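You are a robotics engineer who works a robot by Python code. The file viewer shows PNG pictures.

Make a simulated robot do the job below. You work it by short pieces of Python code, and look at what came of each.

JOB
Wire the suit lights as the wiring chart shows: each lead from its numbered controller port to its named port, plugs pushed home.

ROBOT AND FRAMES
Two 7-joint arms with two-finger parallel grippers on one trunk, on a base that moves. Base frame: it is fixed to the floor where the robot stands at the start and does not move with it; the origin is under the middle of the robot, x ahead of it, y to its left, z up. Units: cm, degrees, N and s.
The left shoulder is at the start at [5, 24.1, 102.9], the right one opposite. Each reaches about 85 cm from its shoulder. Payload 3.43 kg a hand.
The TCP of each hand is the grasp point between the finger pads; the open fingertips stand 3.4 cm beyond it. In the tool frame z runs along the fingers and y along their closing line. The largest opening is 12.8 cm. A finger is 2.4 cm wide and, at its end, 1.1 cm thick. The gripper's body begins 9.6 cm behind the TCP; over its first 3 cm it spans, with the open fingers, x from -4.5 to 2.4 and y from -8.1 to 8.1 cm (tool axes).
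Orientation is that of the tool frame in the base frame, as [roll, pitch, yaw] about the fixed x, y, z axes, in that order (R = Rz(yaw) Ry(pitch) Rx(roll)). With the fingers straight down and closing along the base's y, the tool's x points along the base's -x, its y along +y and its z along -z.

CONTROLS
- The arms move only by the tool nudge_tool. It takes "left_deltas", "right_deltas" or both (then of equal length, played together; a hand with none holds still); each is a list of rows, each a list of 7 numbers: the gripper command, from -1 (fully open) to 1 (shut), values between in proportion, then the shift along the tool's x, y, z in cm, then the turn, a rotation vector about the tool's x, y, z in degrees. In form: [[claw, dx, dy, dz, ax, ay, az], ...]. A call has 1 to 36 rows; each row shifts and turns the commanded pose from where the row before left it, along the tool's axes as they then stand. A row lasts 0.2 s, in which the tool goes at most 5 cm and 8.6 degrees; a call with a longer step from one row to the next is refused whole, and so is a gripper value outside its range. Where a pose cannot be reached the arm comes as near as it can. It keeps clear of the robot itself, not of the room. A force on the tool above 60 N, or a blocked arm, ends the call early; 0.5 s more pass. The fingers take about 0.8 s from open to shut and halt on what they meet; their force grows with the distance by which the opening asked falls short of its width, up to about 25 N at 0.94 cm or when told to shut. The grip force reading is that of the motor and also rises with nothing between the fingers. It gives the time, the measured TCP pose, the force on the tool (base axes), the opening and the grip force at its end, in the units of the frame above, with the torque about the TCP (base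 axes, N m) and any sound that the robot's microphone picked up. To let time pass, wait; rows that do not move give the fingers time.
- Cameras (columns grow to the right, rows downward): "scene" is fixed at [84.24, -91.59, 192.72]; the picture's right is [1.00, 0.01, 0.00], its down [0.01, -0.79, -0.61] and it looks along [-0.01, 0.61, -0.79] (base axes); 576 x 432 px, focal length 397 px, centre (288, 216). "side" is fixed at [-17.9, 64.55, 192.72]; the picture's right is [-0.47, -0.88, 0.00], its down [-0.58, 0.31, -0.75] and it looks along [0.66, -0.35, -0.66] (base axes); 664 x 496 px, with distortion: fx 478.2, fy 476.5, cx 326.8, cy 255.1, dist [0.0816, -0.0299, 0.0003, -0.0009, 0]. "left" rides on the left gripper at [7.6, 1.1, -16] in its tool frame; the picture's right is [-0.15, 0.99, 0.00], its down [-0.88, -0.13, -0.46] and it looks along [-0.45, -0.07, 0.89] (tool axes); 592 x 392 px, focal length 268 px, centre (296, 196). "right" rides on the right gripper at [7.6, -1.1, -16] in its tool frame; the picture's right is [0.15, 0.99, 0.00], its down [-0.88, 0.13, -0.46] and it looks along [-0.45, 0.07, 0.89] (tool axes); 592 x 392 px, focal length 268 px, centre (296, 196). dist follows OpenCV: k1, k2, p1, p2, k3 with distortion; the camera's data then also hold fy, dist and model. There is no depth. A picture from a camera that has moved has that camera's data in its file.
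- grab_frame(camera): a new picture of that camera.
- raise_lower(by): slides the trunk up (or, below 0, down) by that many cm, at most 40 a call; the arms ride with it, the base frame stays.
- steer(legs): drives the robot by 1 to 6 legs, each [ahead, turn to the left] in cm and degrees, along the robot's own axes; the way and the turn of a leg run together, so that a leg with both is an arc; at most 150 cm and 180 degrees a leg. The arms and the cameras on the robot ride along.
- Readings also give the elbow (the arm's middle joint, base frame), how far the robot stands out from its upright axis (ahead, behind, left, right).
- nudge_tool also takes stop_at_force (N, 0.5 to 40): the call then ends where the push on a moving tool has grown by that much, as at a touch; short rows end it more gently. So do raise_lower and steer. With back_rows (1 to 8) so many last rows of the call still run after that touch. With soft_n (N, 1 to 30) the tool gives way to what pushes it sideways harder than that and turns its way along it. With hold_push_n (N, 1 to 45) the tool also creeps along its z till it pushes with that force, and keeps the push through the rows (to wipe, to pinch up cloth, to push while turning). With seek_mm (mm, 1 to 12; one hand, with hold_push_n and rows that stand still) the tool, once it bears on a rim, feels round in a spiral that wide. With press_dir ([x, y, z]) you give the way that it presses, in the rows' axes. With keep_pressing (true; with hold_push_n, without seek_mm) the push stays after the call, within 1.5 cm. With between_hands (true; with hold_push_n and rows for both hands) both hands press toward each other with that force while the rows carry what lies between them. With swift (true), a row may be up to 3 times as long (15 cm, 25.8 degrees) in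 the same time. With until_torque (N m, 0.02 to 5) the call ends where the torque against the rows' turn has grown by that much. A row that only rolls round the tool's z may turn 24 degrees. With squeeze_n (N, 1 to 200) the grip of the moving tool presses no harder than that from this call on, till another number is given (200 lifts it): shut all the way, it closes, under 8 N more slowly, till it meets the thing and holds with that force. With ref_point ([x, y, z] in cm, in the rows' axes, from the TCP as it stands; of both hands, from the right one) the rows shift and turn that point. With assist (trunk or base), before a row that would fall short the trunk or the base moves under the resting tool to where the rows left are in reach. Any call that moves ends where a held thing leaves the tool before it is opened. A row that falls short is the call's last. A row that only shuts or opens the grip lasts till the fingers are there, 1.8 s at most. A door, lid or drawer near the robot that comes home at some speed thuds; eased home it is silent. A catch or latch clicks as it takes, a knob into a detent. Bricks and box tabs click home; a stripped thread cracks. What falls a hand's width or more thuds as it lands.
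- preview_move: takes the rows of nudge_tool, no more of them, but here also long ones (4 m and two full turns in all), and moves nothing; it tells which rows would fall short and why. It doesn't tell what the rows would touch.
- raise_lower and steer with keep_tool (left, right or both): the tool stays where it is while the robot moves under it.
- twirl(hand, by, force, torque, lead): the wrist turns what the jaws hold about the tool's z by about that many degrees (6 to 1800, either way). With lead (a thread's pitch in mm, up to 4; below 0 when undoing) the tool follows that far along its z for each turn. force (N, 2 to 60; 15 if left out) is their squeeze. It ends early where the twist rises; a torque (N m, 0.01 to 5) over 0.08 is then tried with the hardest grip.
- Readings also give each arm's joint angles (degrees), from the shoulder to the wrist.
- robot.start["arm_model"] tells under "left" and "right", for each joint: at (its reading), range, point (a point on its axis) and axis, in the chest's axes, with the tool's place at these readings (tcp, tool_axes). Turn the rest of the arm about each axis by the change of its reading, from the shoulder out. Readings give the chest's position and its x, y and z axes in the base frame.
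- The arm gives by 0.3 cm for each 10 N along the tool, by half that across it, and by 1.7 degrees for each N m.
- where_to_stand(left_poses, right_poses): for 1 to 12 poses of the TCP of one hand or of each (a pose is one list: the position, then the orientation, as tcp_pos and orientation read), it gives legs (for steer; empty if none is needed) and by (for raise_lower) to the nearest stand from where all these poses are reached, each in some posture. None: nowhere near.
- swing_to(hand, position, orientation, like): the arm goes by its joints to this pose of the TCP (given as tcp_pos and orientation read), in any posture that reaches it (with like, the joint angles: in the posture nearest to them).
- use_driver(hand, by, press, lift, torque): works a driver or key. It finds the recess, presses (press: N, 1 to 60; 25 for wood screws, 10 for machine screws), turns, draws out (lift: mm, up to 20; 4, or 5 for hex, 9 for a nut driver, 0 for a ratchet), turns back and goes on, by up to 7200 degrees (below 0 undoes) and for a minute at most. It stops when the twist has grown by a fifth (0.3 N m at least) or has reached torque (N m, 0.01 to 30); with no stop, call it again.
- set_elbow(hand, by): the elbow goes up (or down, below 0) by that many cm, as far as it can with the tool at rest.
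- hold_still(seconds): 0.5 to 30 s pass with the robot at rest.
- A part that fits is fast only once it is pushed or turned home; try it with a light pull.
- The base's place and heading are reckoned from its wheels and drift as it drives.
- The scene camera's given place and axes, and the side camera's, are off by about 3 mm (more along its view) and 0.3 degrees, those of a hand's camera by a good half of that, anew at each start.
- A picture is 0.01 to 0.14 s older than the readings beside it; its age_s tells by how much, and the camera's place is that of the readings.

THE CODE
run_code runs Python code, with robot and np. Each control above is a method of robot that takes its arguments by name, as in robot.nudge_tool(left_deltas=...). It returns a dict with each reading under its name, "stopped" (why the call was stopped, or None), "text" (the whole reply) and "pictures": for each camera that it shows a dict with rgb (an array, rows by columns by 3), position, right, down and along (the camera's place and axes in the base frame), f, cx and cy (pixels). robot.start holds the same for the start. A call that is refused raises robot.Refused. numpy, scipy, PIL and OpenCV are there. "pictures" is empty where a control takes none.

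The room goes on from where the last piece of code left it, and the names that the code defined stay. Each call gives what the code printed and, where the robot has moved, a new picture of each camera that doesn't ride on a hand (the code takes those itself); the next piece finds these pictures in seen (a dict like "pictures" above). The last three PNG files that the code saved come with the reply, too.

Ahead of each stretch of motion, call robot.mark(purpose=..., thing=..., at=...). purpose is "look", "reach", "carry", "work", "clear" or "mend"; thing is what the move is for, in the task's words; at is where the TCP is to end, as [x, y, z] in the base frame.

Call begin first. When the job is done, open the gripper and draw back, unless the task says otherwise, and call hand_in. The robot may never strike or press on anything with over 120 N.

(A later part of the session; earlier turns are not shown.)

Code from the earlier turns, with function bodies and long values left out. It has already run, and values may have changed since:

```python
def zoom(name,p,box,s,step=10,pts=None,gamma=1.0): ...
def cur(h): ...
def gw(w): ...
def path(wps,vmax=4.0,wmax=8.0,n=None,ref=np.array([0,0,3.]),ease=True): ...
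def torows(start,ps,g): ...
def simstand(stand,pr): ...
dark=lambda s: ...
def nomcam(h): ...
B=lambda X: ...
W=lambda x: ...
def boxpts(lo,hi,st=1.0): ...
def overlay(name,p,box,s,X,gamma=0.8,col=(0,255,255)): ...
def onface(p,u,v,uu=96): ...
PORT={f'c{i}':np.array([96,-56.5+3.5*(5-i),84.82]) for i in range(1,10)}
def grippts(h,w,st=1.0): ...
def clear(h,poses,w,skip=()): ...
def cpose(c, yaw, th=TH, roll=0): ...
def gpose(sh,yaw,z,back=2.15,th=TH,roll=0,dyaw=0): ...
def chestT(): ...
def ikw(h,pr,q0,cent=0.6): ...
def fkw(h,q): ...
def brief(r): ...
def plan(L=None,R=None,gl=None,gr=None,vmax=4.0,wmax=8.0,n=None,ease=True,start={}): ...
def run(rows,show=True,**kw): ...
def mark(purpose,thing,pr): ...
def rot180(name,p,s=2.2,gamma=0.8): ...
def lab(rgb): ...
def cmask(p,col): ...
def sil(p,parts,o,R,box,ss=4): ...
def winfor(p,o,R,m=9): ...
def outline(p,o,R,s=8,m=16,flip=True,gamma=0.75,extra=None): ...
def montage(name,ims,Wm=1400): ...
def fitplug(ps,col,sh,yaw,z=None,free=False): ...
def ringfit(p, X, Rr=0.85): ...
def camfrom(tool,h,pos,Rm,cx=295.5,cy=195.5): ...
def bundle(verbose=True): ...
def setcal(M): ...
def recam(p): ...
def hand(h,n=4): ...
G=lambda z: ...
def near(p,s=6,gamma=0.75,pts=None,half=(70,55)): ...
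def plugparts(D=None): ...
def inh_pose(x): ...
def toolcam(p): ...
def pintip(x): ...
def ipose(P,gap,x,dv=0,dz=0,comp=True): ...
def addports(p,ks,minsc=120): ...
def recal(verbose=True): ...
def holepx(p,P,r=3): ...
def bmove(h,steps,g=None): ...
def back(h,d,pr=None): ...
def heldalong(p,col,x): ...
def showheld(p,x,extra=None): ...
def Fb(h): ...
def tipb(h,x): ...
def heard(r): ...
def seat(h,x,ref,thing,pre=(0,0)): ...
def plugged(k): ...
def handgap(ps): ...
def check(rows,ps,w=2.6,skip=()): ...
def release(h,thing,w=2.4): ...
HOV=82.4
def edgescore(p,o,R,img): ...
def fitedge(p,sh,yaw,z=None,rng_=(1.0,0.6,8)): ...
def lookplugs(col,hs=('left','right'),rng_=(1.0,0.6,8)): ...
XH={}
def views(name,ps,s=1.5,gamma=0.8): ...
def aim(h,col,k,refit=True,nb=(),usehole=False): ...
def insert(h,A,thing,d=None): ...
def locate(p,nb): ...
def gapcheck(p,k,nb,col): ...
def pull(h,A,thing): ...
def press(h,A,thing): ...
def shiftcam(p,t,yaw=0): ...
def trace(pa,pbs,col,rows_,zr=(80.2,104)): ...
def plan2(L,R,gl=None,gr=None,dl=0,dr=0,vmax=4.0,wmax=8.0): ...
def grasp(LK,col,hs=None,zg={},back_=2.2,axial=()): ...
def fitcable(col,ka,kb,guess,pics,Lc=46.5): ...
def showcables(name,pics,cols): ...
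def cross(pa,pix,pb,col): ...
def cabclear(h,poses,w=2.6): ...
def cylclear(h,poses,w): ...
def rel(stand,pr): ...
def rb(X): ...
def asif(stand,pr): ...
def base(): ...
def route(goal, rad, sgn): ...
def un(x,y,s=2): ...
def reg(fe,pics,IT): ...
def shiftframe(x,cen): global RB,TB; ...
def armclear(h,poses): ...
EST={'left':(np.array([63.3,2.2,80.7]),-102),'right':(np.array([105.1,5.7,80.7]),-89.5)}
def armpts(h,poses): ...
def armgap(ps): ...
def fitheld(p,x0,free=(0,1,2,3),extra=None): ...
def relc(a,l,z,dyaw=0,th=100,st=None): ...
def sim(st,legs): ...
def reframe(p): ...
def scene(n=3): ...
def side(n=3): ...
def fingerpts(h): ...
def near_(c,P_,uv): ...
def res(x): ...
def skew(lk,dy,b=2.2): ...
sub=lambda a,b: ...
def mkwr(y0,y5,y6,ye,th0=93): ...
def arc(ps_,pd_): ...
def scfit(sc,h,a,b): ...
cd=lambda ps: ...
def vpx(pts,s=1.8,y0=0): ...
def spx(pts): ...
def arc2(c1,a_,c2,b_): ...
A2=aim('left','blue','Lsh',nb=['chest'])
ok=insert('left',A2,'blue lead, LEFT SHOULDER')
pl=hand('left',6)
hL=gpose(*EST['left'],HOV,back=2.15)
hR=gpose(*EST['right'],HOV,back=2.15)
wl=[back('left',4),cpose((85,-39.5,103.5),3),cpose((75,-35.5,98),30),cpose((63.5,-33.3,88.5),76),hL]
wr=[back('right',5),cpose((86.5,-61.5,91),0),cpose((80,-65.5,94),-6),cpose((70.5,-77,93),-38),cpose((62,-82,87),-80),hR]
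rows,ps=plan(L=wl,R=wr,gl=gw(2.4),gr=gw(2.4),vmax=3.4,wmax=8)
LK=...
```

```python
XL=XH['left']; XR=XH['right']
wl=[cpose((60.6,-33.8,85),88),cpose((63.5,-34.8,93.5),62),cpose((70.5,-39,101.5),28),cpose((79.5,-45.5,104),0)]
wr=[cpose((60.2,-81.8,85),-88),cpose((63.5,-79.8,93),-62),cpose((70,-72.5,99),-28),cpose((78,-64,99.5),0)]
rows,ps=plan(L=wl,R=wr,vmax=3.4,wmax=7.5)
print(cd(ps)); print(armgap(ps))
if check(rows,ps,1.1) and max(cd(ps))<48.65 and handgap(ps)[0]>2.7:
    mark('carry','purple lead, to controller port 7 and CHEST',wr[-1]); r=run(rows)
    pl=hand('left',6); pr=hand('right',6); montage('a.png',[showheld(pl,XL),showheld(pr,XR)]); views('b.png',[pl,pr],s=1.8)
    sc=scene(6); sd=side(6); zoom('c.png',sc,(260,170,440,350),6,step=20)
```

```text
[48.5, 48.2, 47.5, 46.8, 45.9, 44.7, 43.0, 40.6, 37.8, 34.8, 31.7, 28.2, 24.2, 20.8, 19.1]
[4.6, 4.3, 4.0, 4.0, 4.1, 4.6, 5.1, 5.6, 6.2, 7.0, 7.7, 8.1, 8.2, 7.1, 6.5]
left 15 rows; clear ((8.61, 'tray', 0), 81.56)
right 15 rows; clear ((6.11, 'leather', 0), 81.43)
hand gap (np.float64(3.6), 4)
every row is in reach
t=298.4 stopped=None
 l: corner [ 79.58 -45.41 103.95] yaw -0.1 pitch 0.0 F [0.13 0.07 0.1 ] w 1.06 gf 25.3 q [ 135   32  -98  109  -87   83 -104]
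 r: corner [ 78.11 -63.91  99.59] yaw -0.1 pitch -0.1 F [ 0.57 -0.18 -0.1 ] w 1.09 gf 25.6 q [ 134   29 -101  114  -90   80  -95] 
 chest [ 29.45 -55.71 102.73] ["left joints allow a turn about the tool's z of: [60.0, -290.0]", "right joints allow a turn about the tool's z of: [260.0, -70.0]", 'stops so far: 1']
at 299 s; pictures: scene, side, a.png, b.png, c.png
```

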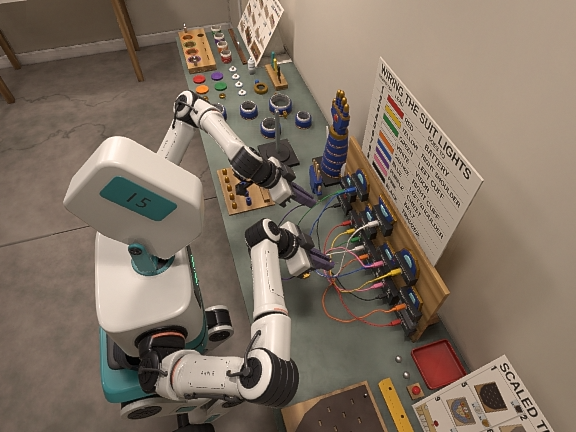

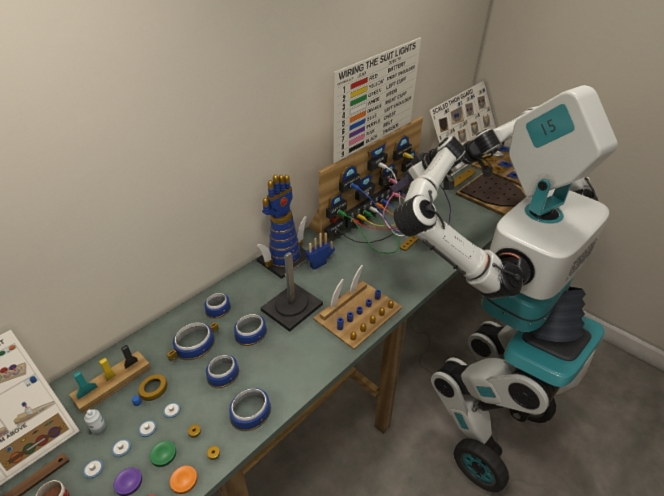

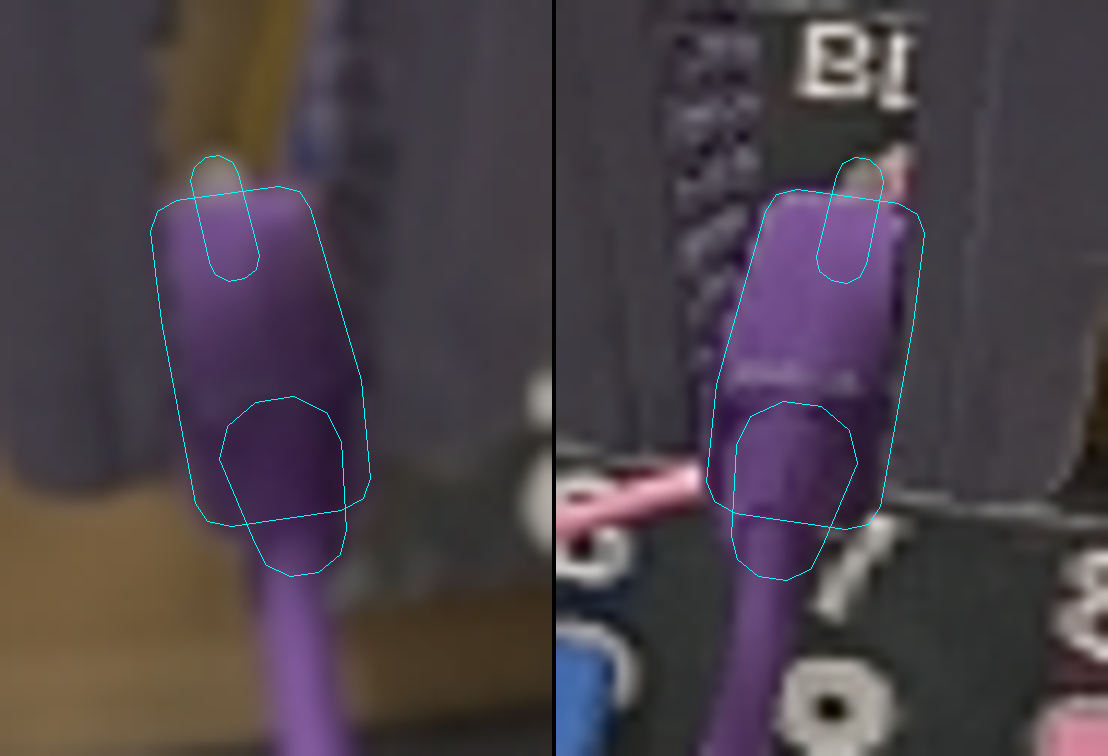

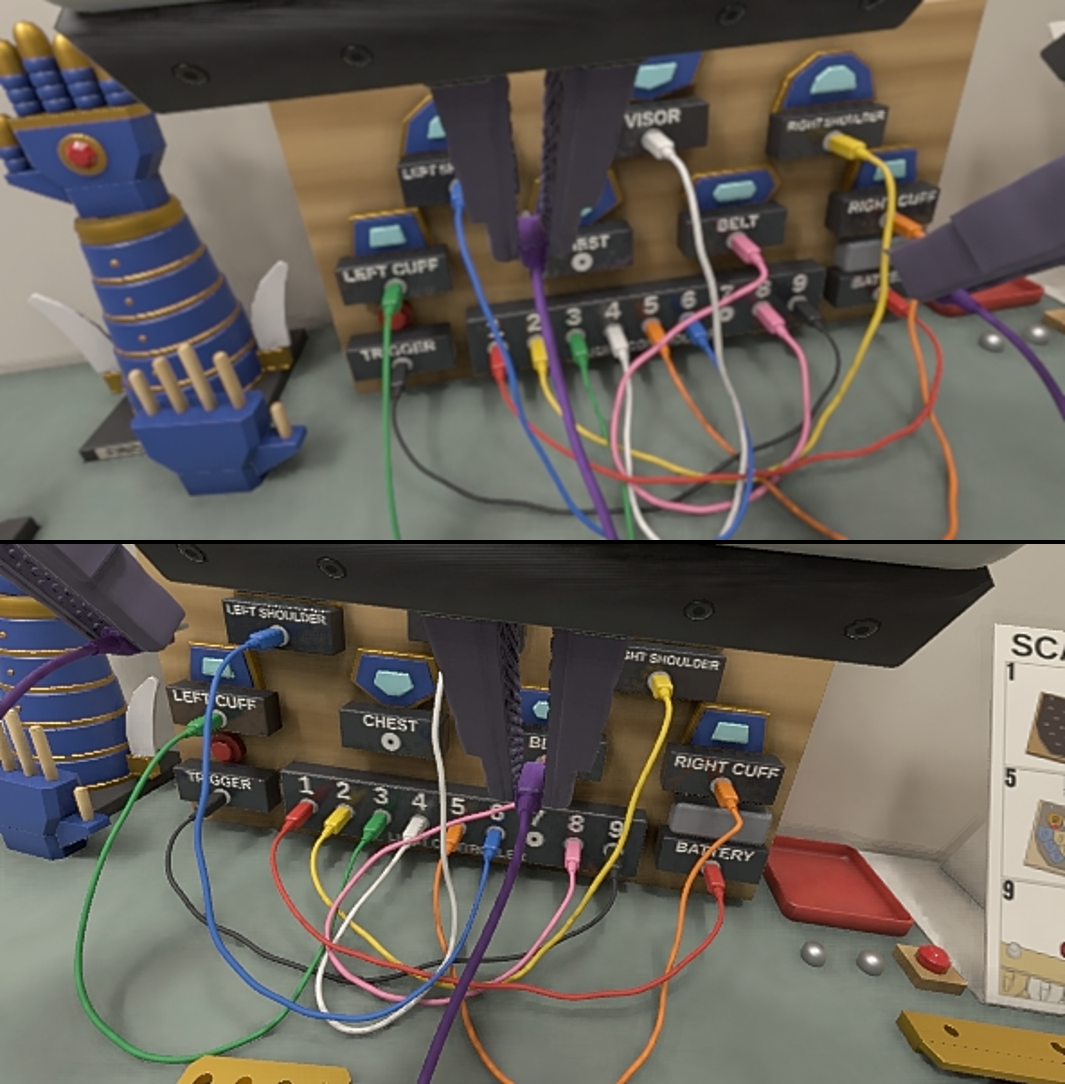

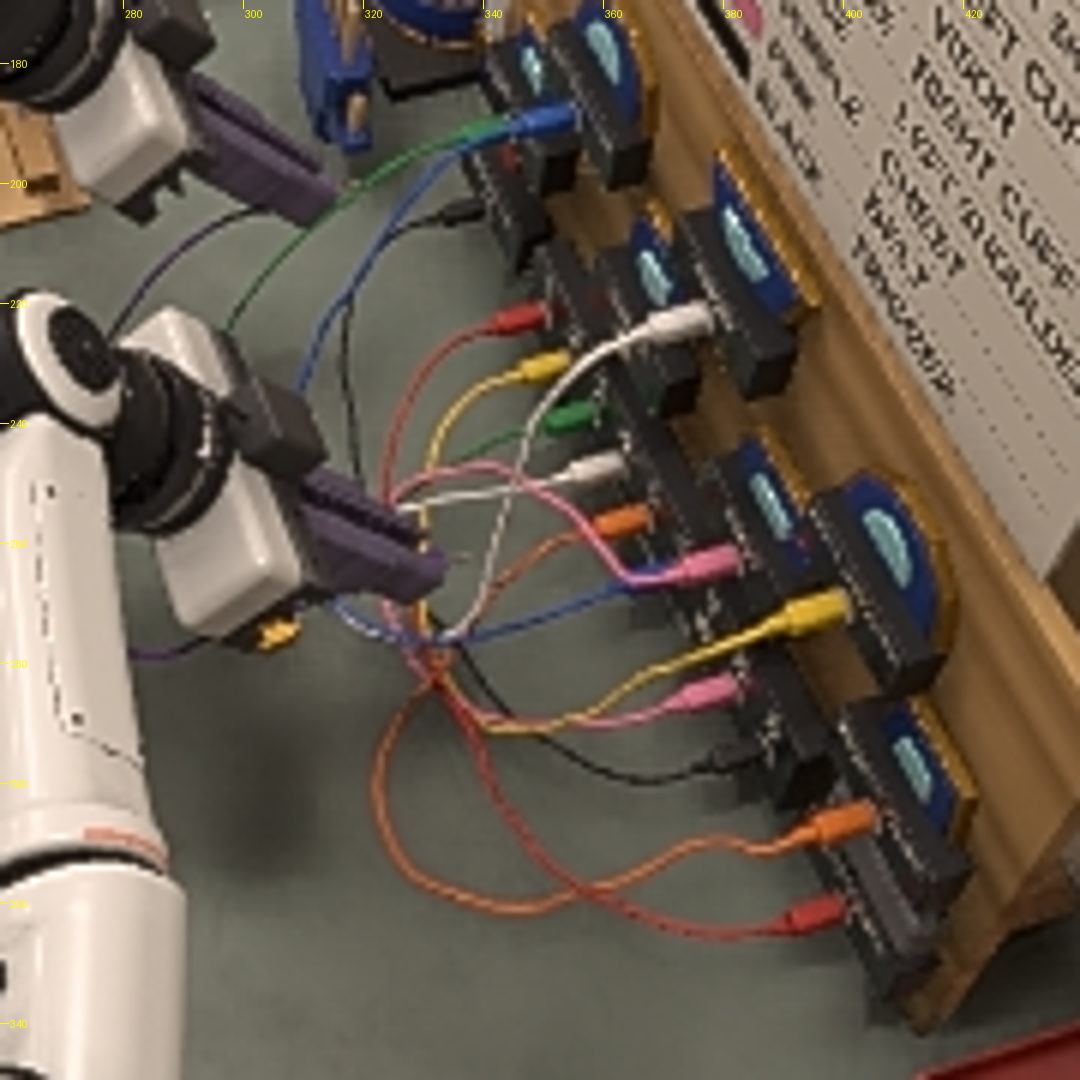

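```python
wl=[cpose((83.5,-46,104),0),cpose((86,-46.8,101.5),0)]
wr=[cpose((80,-63.7,92.5),0),cpose((82.8,-63.5,87.4),0),cpose((86.3,-63.5,85.5),0),cpose((89,-63.6,84.8),0),ipose(PORT['c7'],1.3,XR)]
rows,ps=plan(L=wl,R=wr,vmax=1.8,wmax=5)
print(cd(ps)); print(armgap(ps))
if check(rows,ps,1.1):
    r=run(rows)
    A=aim('right','purple','c7'); pl=hand('left',4); montage('a.png',[A['im']]); views('b.png',[A['p'],pl],s=1.8)
    sc=scene(6); sd=side(6); montage('c.png',[zoom(None,sc,(260,190,440,350),4,step=20),zoom(None,sd,(340,150,460,280),5,step=20)])
```

```text
[19.2, 19.5, 20.0, 20.6, 21.3, 22.0, 22.8, 23.6, 24.1, 24.4, 24.5, 24.5, 24.5, 24.5, 24.5]
[6.6, 6.7, 6.9, 7.2, 7.6, 7.9, 8.3, 8.5, 8.5, 8.2, 7.6, 7.0, 6.5, 6.0, 5.8]
left 15 rows; clear ((5.91, 'plug_Lsh', 14), 101.5)
right 15 rows; clear ((1.28, 'plug_c6', 14), 84.5)
hand gap (np.float64(5.3), 1)
every row is in reach
t=301.9 stopped=None
 l: corner [ 85.81 -46.88 101.49] yaw 0.1 pitch 0.1 F [-0.24 -0.76 -0.2 ] w 1.06 gf 25.2 q [ 129   26 -101   98  -93   79 -108]
 r: corner [ 91.4  -63.74  84.46] yaw 0.2 pitch 0.2 F [ 0.79 -0.14 -1.1 ] w 1.09 gf 25.2 q [ 113   22 -114   96 -111   63  -97] 
 chest [ 29.46 -55.72 102.75] ["left joints allow a turn about the tool's z of: [60.0, -280.0]", "right joints allow a turn about the tool's z of: [310.0, -80.0]", 'stops so far: 1']
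right c7 held [ 2.14 -0.02  0.56] -> [ 2.16 -0.02  0.56] hole-port [ 0.   -0.03 -0.13] score 87

  d [ 1.35  0.16 -0.12]
at 302 s; pictures: scene, side, a.png, b.png, c.png
```

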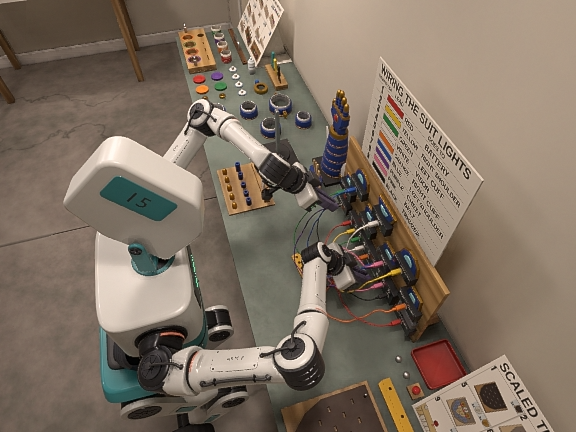

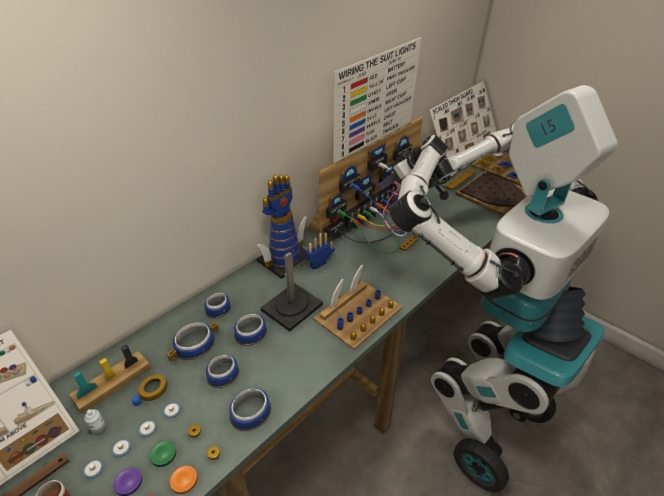

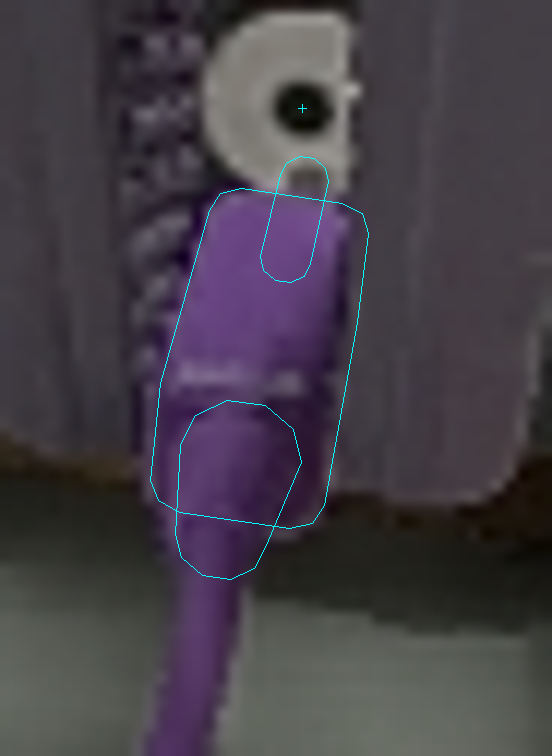

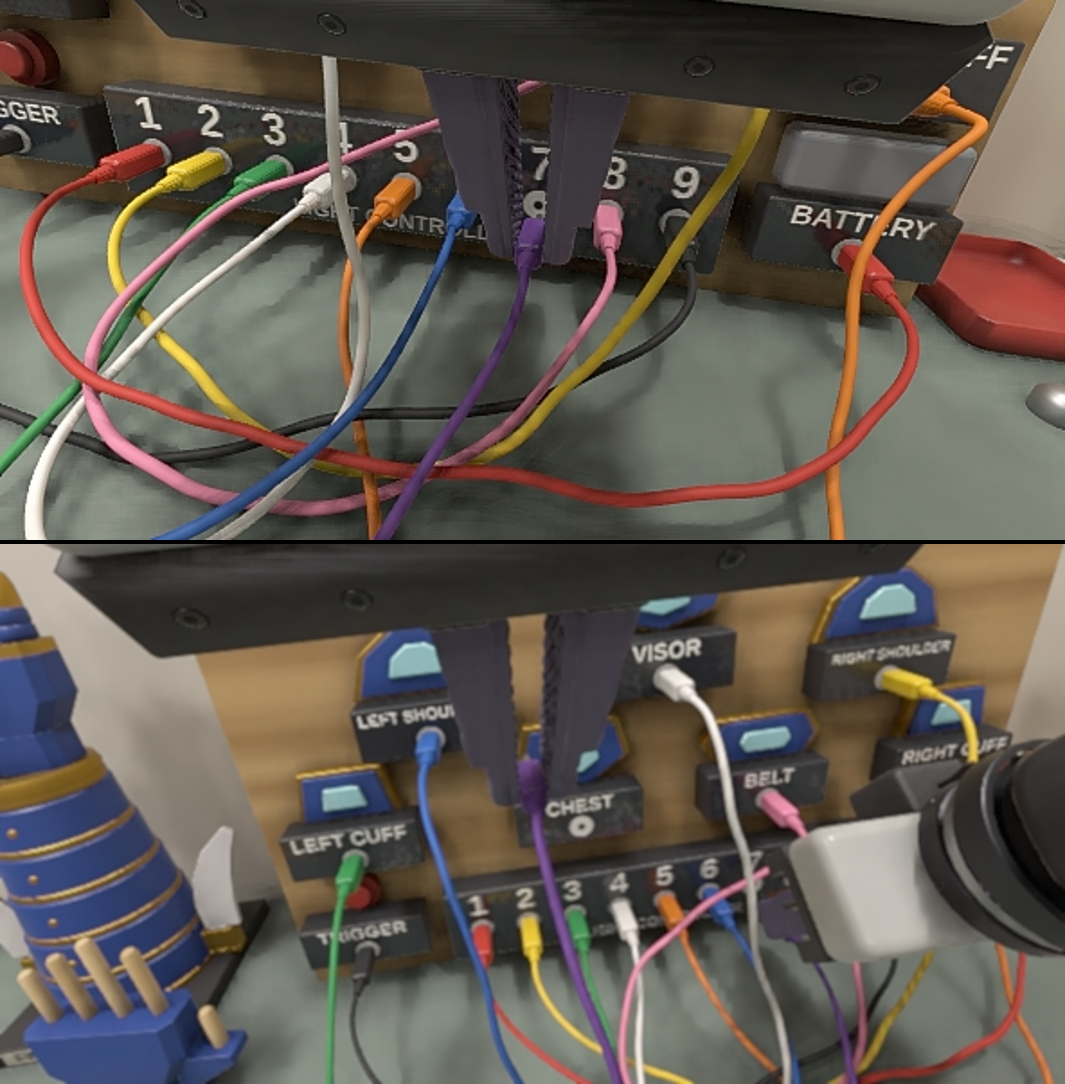

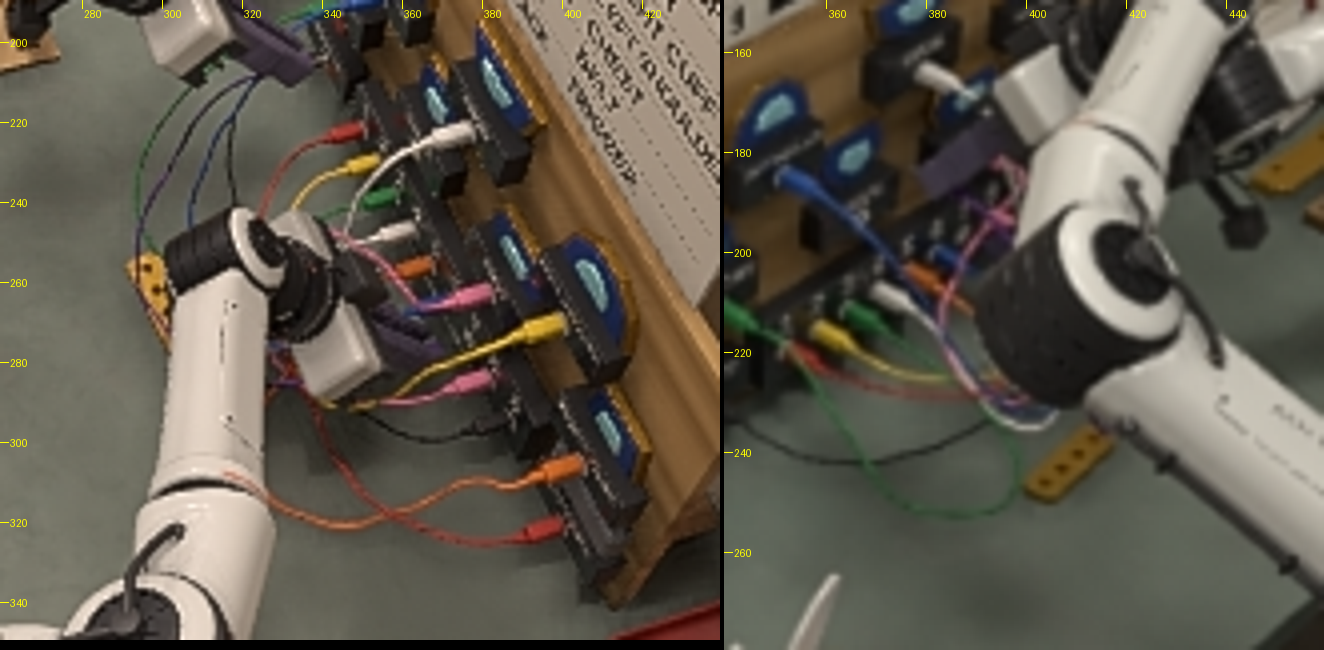

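```python
ok=insert('right',A,'purple lead, controller port 7',d=A['d']+[0,-0.03,0.05]); print(ok)
pr=hand('right',6); pl=hand('left',6); montage('a.png',[showheld(pr,A['x']),showheld(pl,XL)]); views('b.png',[pr,pl],s=1.8)
if ok: plugged('c7'); release('right','purple lead, controller port 7',w=2.1)
```

```text
fed [0.59 0.08 0.15] [-5.05 -0.74  1.  ] None []
pressed [1.11 0.11 0.06] [-15.6   -1.34   2.2 ] None ['heard: snap'] 1.09
pulled [1.27 0.05 0.16] [3.79 1.76 1.1 ] []
True
at 307 s; pictures: scene, side, a.png, b.png
```

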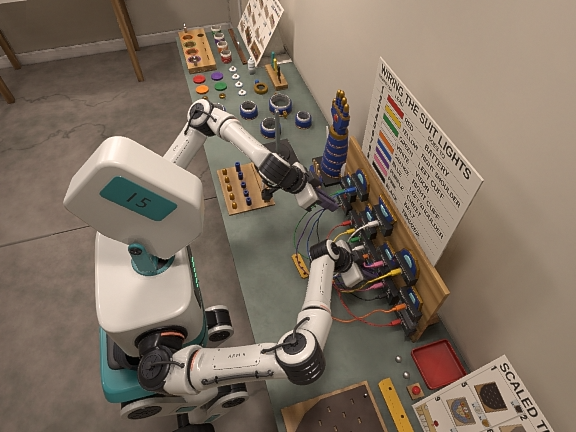

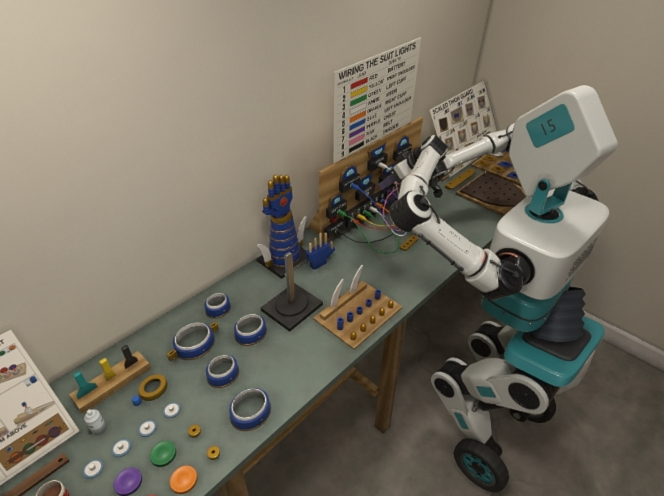

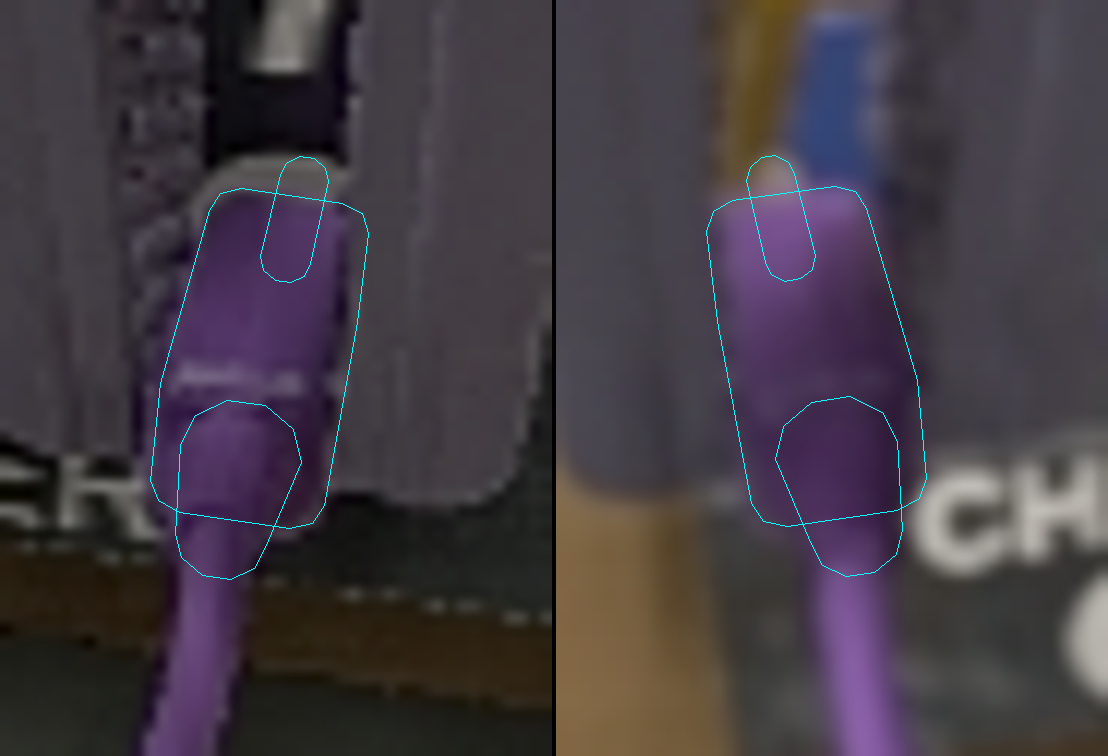

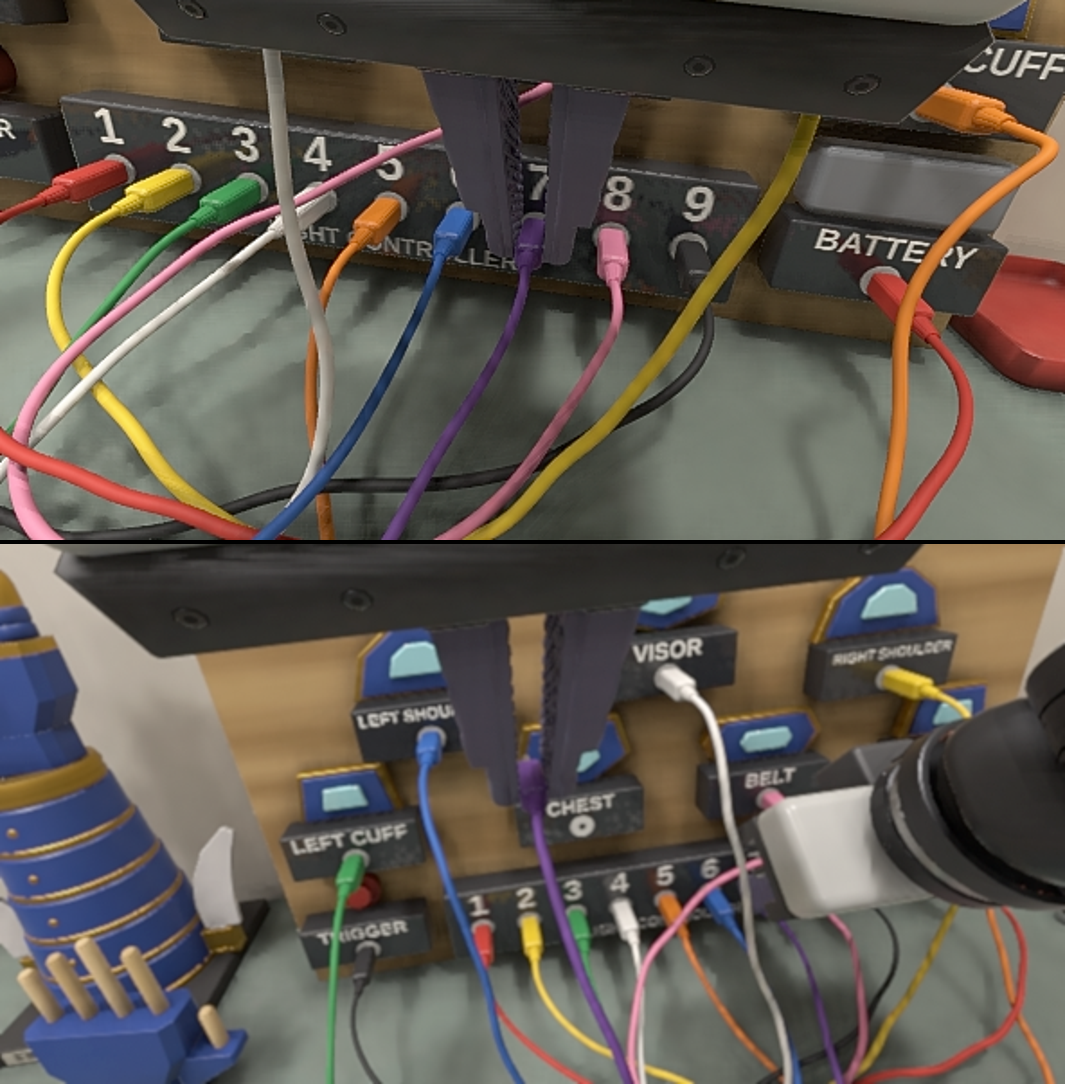

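```python
wl=[cpose((87.5,-49,96),0),cpose((89.5,-50.4,93),0),ipose(PORT['chest'],1.3,XL)]
wr=[back('right',5),cpose((86,-63.8,91),0),cpose((79,-66,95),2),cpose((72,-73,98),12)]
rows,ps=plan2(wl,wr,gr=gw(2.1),dl=4,vmax=2.6,wmax=6)
n=len(rows['right_deltas'])
for i,r_ in enumerate(rows['right_deltas']): r_[0]=gw(2.1) if i<7 else gw(min(12.8,2.1+(i-6)*3.5))
print([round(r_[0],2) for r_ in rows['right_deltas']]); print(armgap(ps))
if check(rows,ps,2.1,skip=('plug_c7',)) and handgap(ps)[0]>2.7:
    mark('carry','purple lead, to CHEST',wl[-1]); r=run(rows)
    A=aim('left','purple','chest'); pr=hand('right',4); montage('a.png',[A['im']]); views('b.png',[A['p'],pr],s=1.8)
    sc=scene(6); zoom('c.png',sc,(260,170,440,350),6,step=20)
```

```text
[0.67, 0.67, 0.67, 0.67, 0.67, 0.67, 0.67, 0.13, -0.42, -0.97, -1.0, -1.0, -1.0]
[5.3, 4.9, 4.9, 5.2, 5.3, 5.2, 5.3, 5.5, 6.5, 8.6, 11.3, 13.4, 14.5]
left 13 rows; clear ((3.04, 'chest', 10), 92.21)
right 13 rows; clear ((0.79, 'plug_c6', 0), 85.35)
hand gap (np.float64(3.7), 6)
every row is in reach
t=310.5 stopped=None
 l: corner [ 91.23 -50.56  92.13] yaw -0.4 pitch -0.2 F [-0.84  0.68  0.6 ] w 1.06 gf 25.2 q [ 118   18 -107   90 -102   70 -104]
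 r: corner [ 71.77 -73.03  98.08] yaw 11.8 pitch 0.1 F [ 0.15  0.16 -0.9 ] w 12.79 gf 0.0 q [ 137   58 -100  135  -87   77 -113] 
 chest [ 29.61 -55.72 102.75] ["left joints allow a turn about the tool's z of: [70.0, -310.0]", "right joints allow a turn about the tool's z of: [280.0, -60.0]", 'stops so far: 1']
left chest held [ 2.2  -0.02  0.54] -> [ 2.33 -0.02  0.54] hole-port [ 0.   -0.03  0.02] score 74

  d [1.32 0.03 0.07]
at 310 s; pictures: scene, side, a.png, b.png, c.png
```

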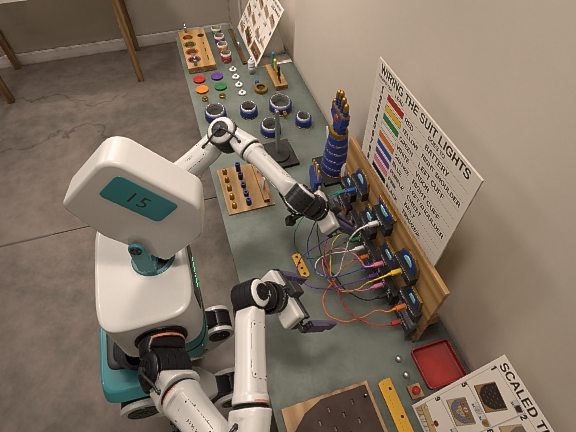

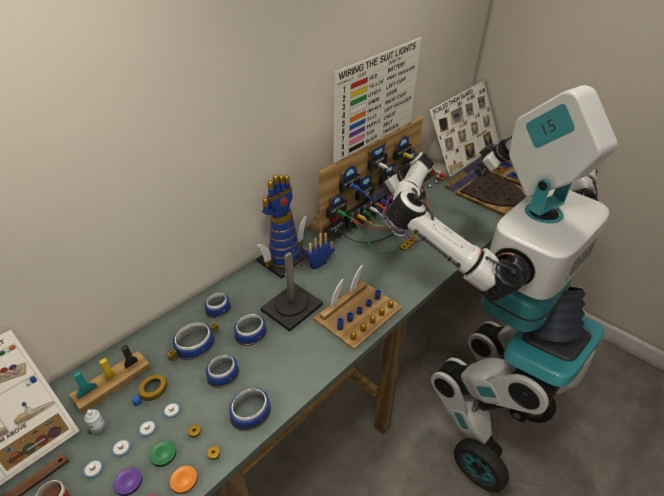

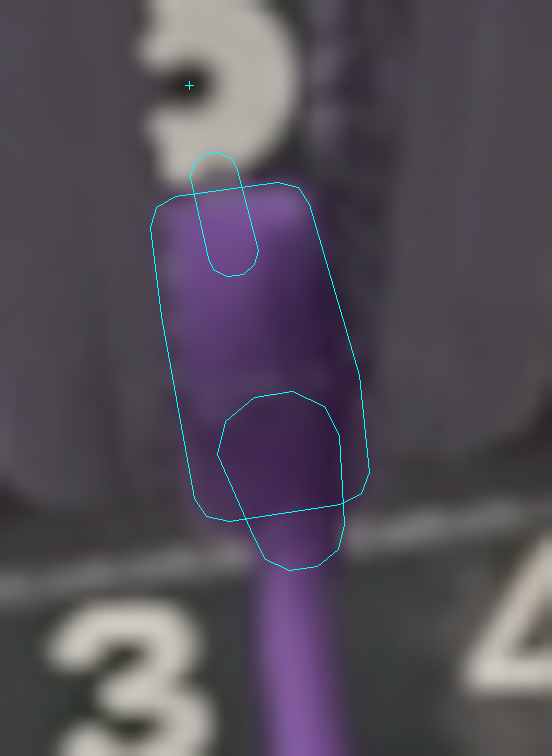

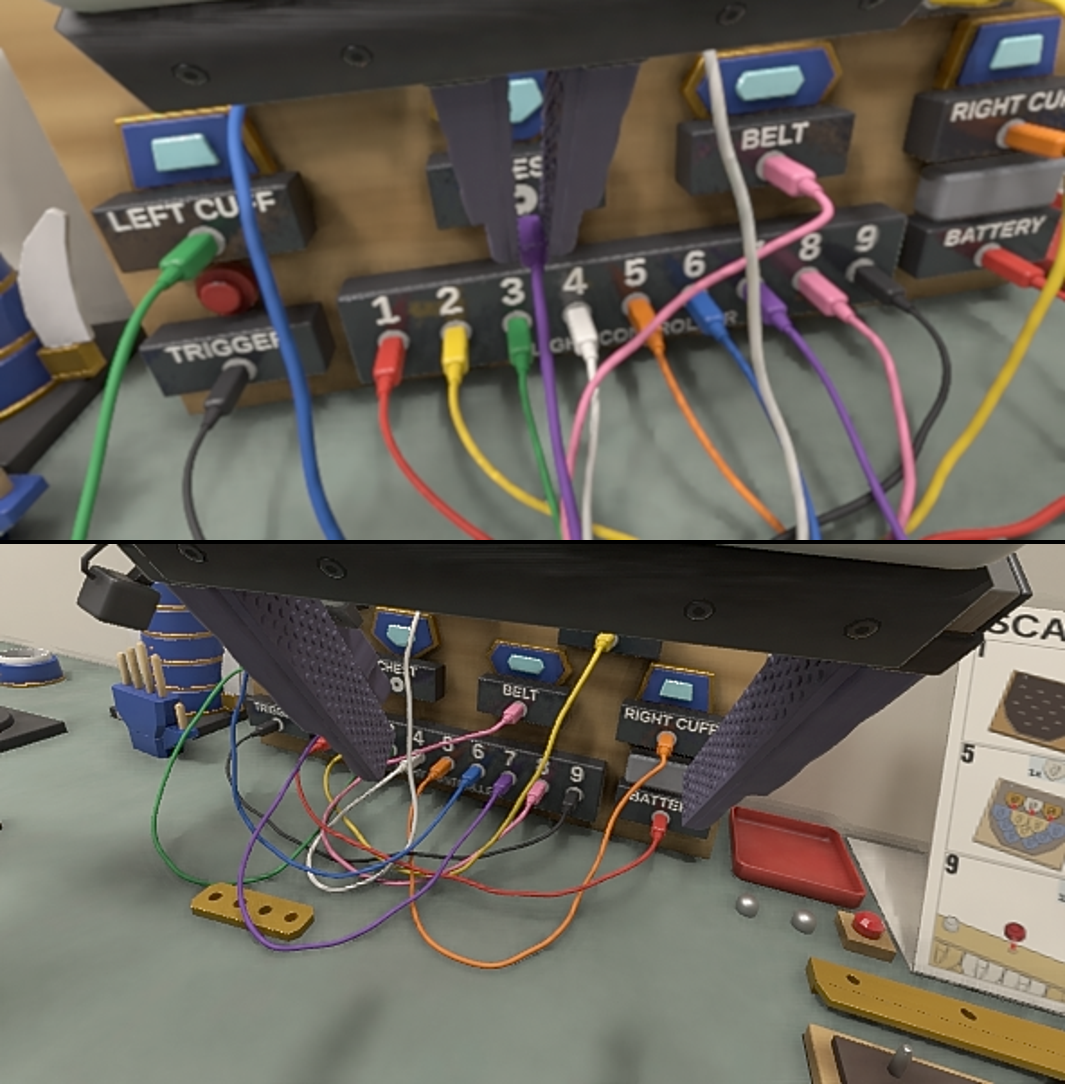

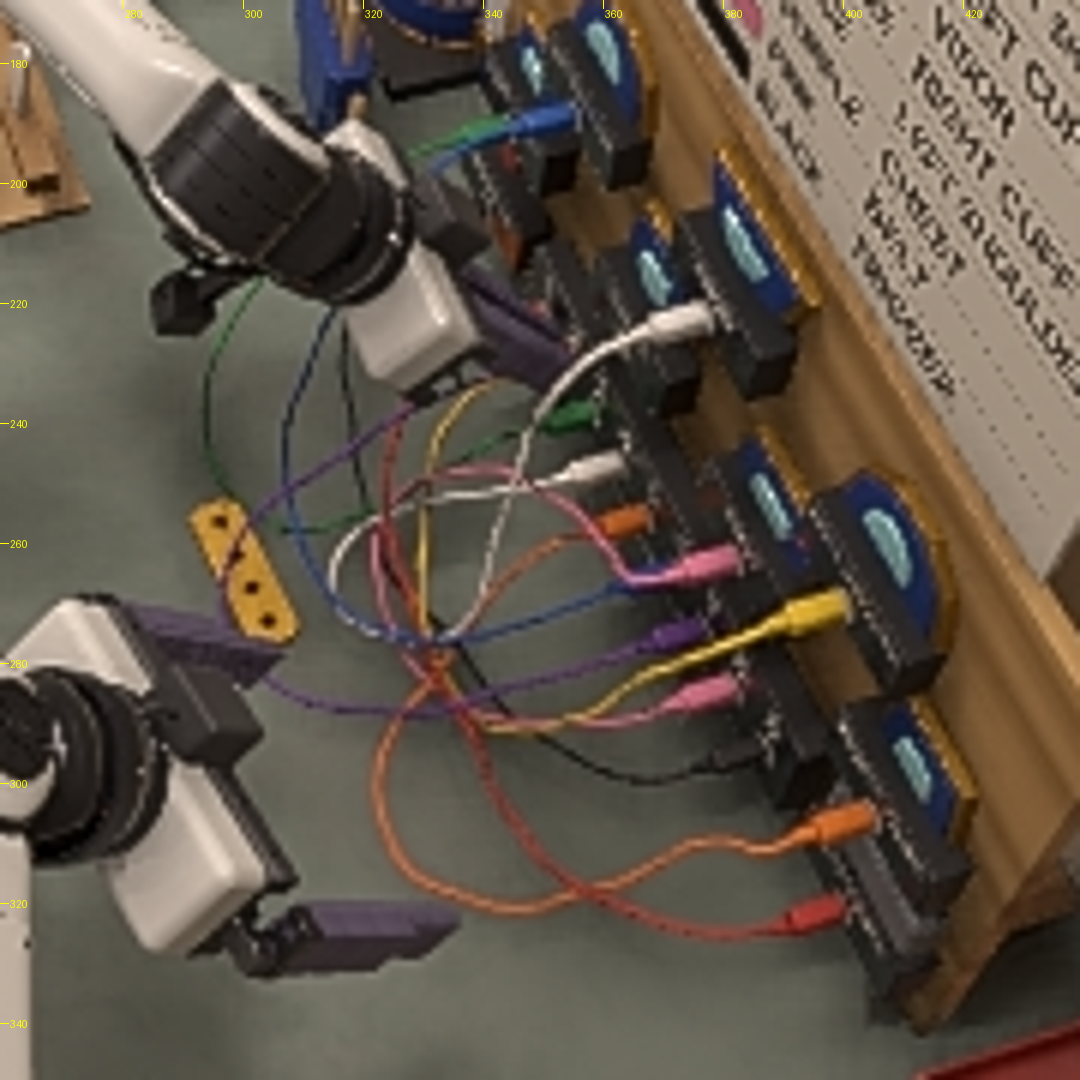

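```python
ok=insert('left',A,'purple lead, CHEST'); print(ok)
pl=hand('left',6); montage('a.png',[showheld(pl,A['x'])])
if ok: plugged('chest'); release('left','purple lead, CHEST',w=2.4)
```

```text
fed [0.68 0.08 0.03] [-3.13  1.39 -1.3 ] None []
pressed [1.56 0.08 0.01] [-8.71  3.33 -0.7 ] None ['heard: snap'] 1.06
pulled [1.57 0.06 0.02] [ 1.95  2.22 -2.9 ] []
True
at 316 s; pictures: scene, side, a.png
```

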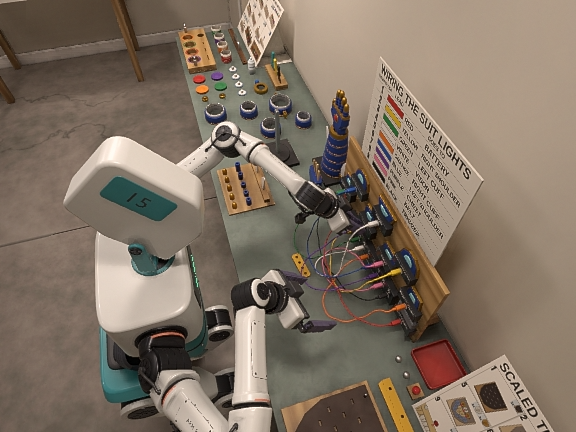

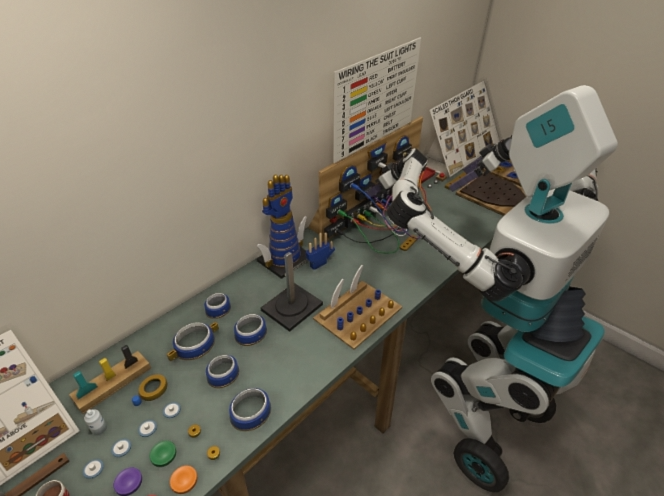

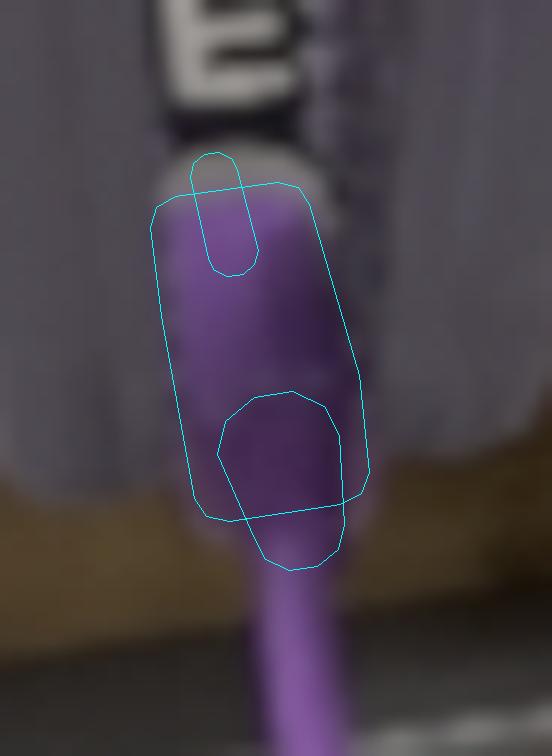

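```python
wl=[back('left',4),cpose((85,-49.8,98),0),cpose((78,-45.5,101),-4),cpose((71,-40,103),-14)]
rows,ps=plan(L=wl,gl=gw(2.4),vmax=2.8,wmax=6)
for i,r_ in enumerate(rows['left_deltas']): r_[0]=gw(2.4) if i<6 else gw(min(12.8,2.4+(i-5)*3.5))
print([round(r_[0],2) for r_ in rows['left_deltas']]); print(armgap(ps))
if check(rows,ps,2.4,skip=('plug_chest',)):
    mark('clear','purple lead, CHEST',wl[-1]); r=run(rows)
    pl=hand('left',10); pr=hand('right',10); views('a.png',[pl,pr],s=2)
    sc=scene(10); sd=side(10); zoom('b.png',sc,(270,170,440,350),6,step=20); zoom('c.png',sd,(320,130,460,270),7,step=20)
```

```text
[0.62, 0.62, 0.62, 0.62, 0.62, 0.62, 0.08, -0.47, -1.0, -1.0, -1.0, -1.0]
[15.8, 15.4, 14.9, 14.4, 14.3, 15.3, 16.6, 18.2, 20.3, 22.5, 24.0, 24.8]
left 12 rows; clear ((1.01, 'chest', 0), 93.44)
hand gap (np.float64(13.4), 4)
every row is in reach
t=319.0 stopped=None
 l: corner [ 70.99 -39.88 102.8 ] yaw -14.0 pitch 0.1 F [-0.79 -0.17  0.9 ] w 12.79 gf 0.1 q [ 138   54  -92  129  -80   82 -117]
 r: corner [ 71.95 -72.91  98.1 ] yaw 11.7 pitch 0.0 F [ 0.46  0.48 -0.5 ] w 12.79 gf 0.1 q [ 137   58 -100  134  -87   78 -113] 
 chest [ 29.46 -55.73 102.7 ] ["left joints allow a turn about the tool's z of: [50.0, -290.0]", 'stops so far: 1']
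at 319 s; pictures: scene, side, a.png, b.png, c.png
```

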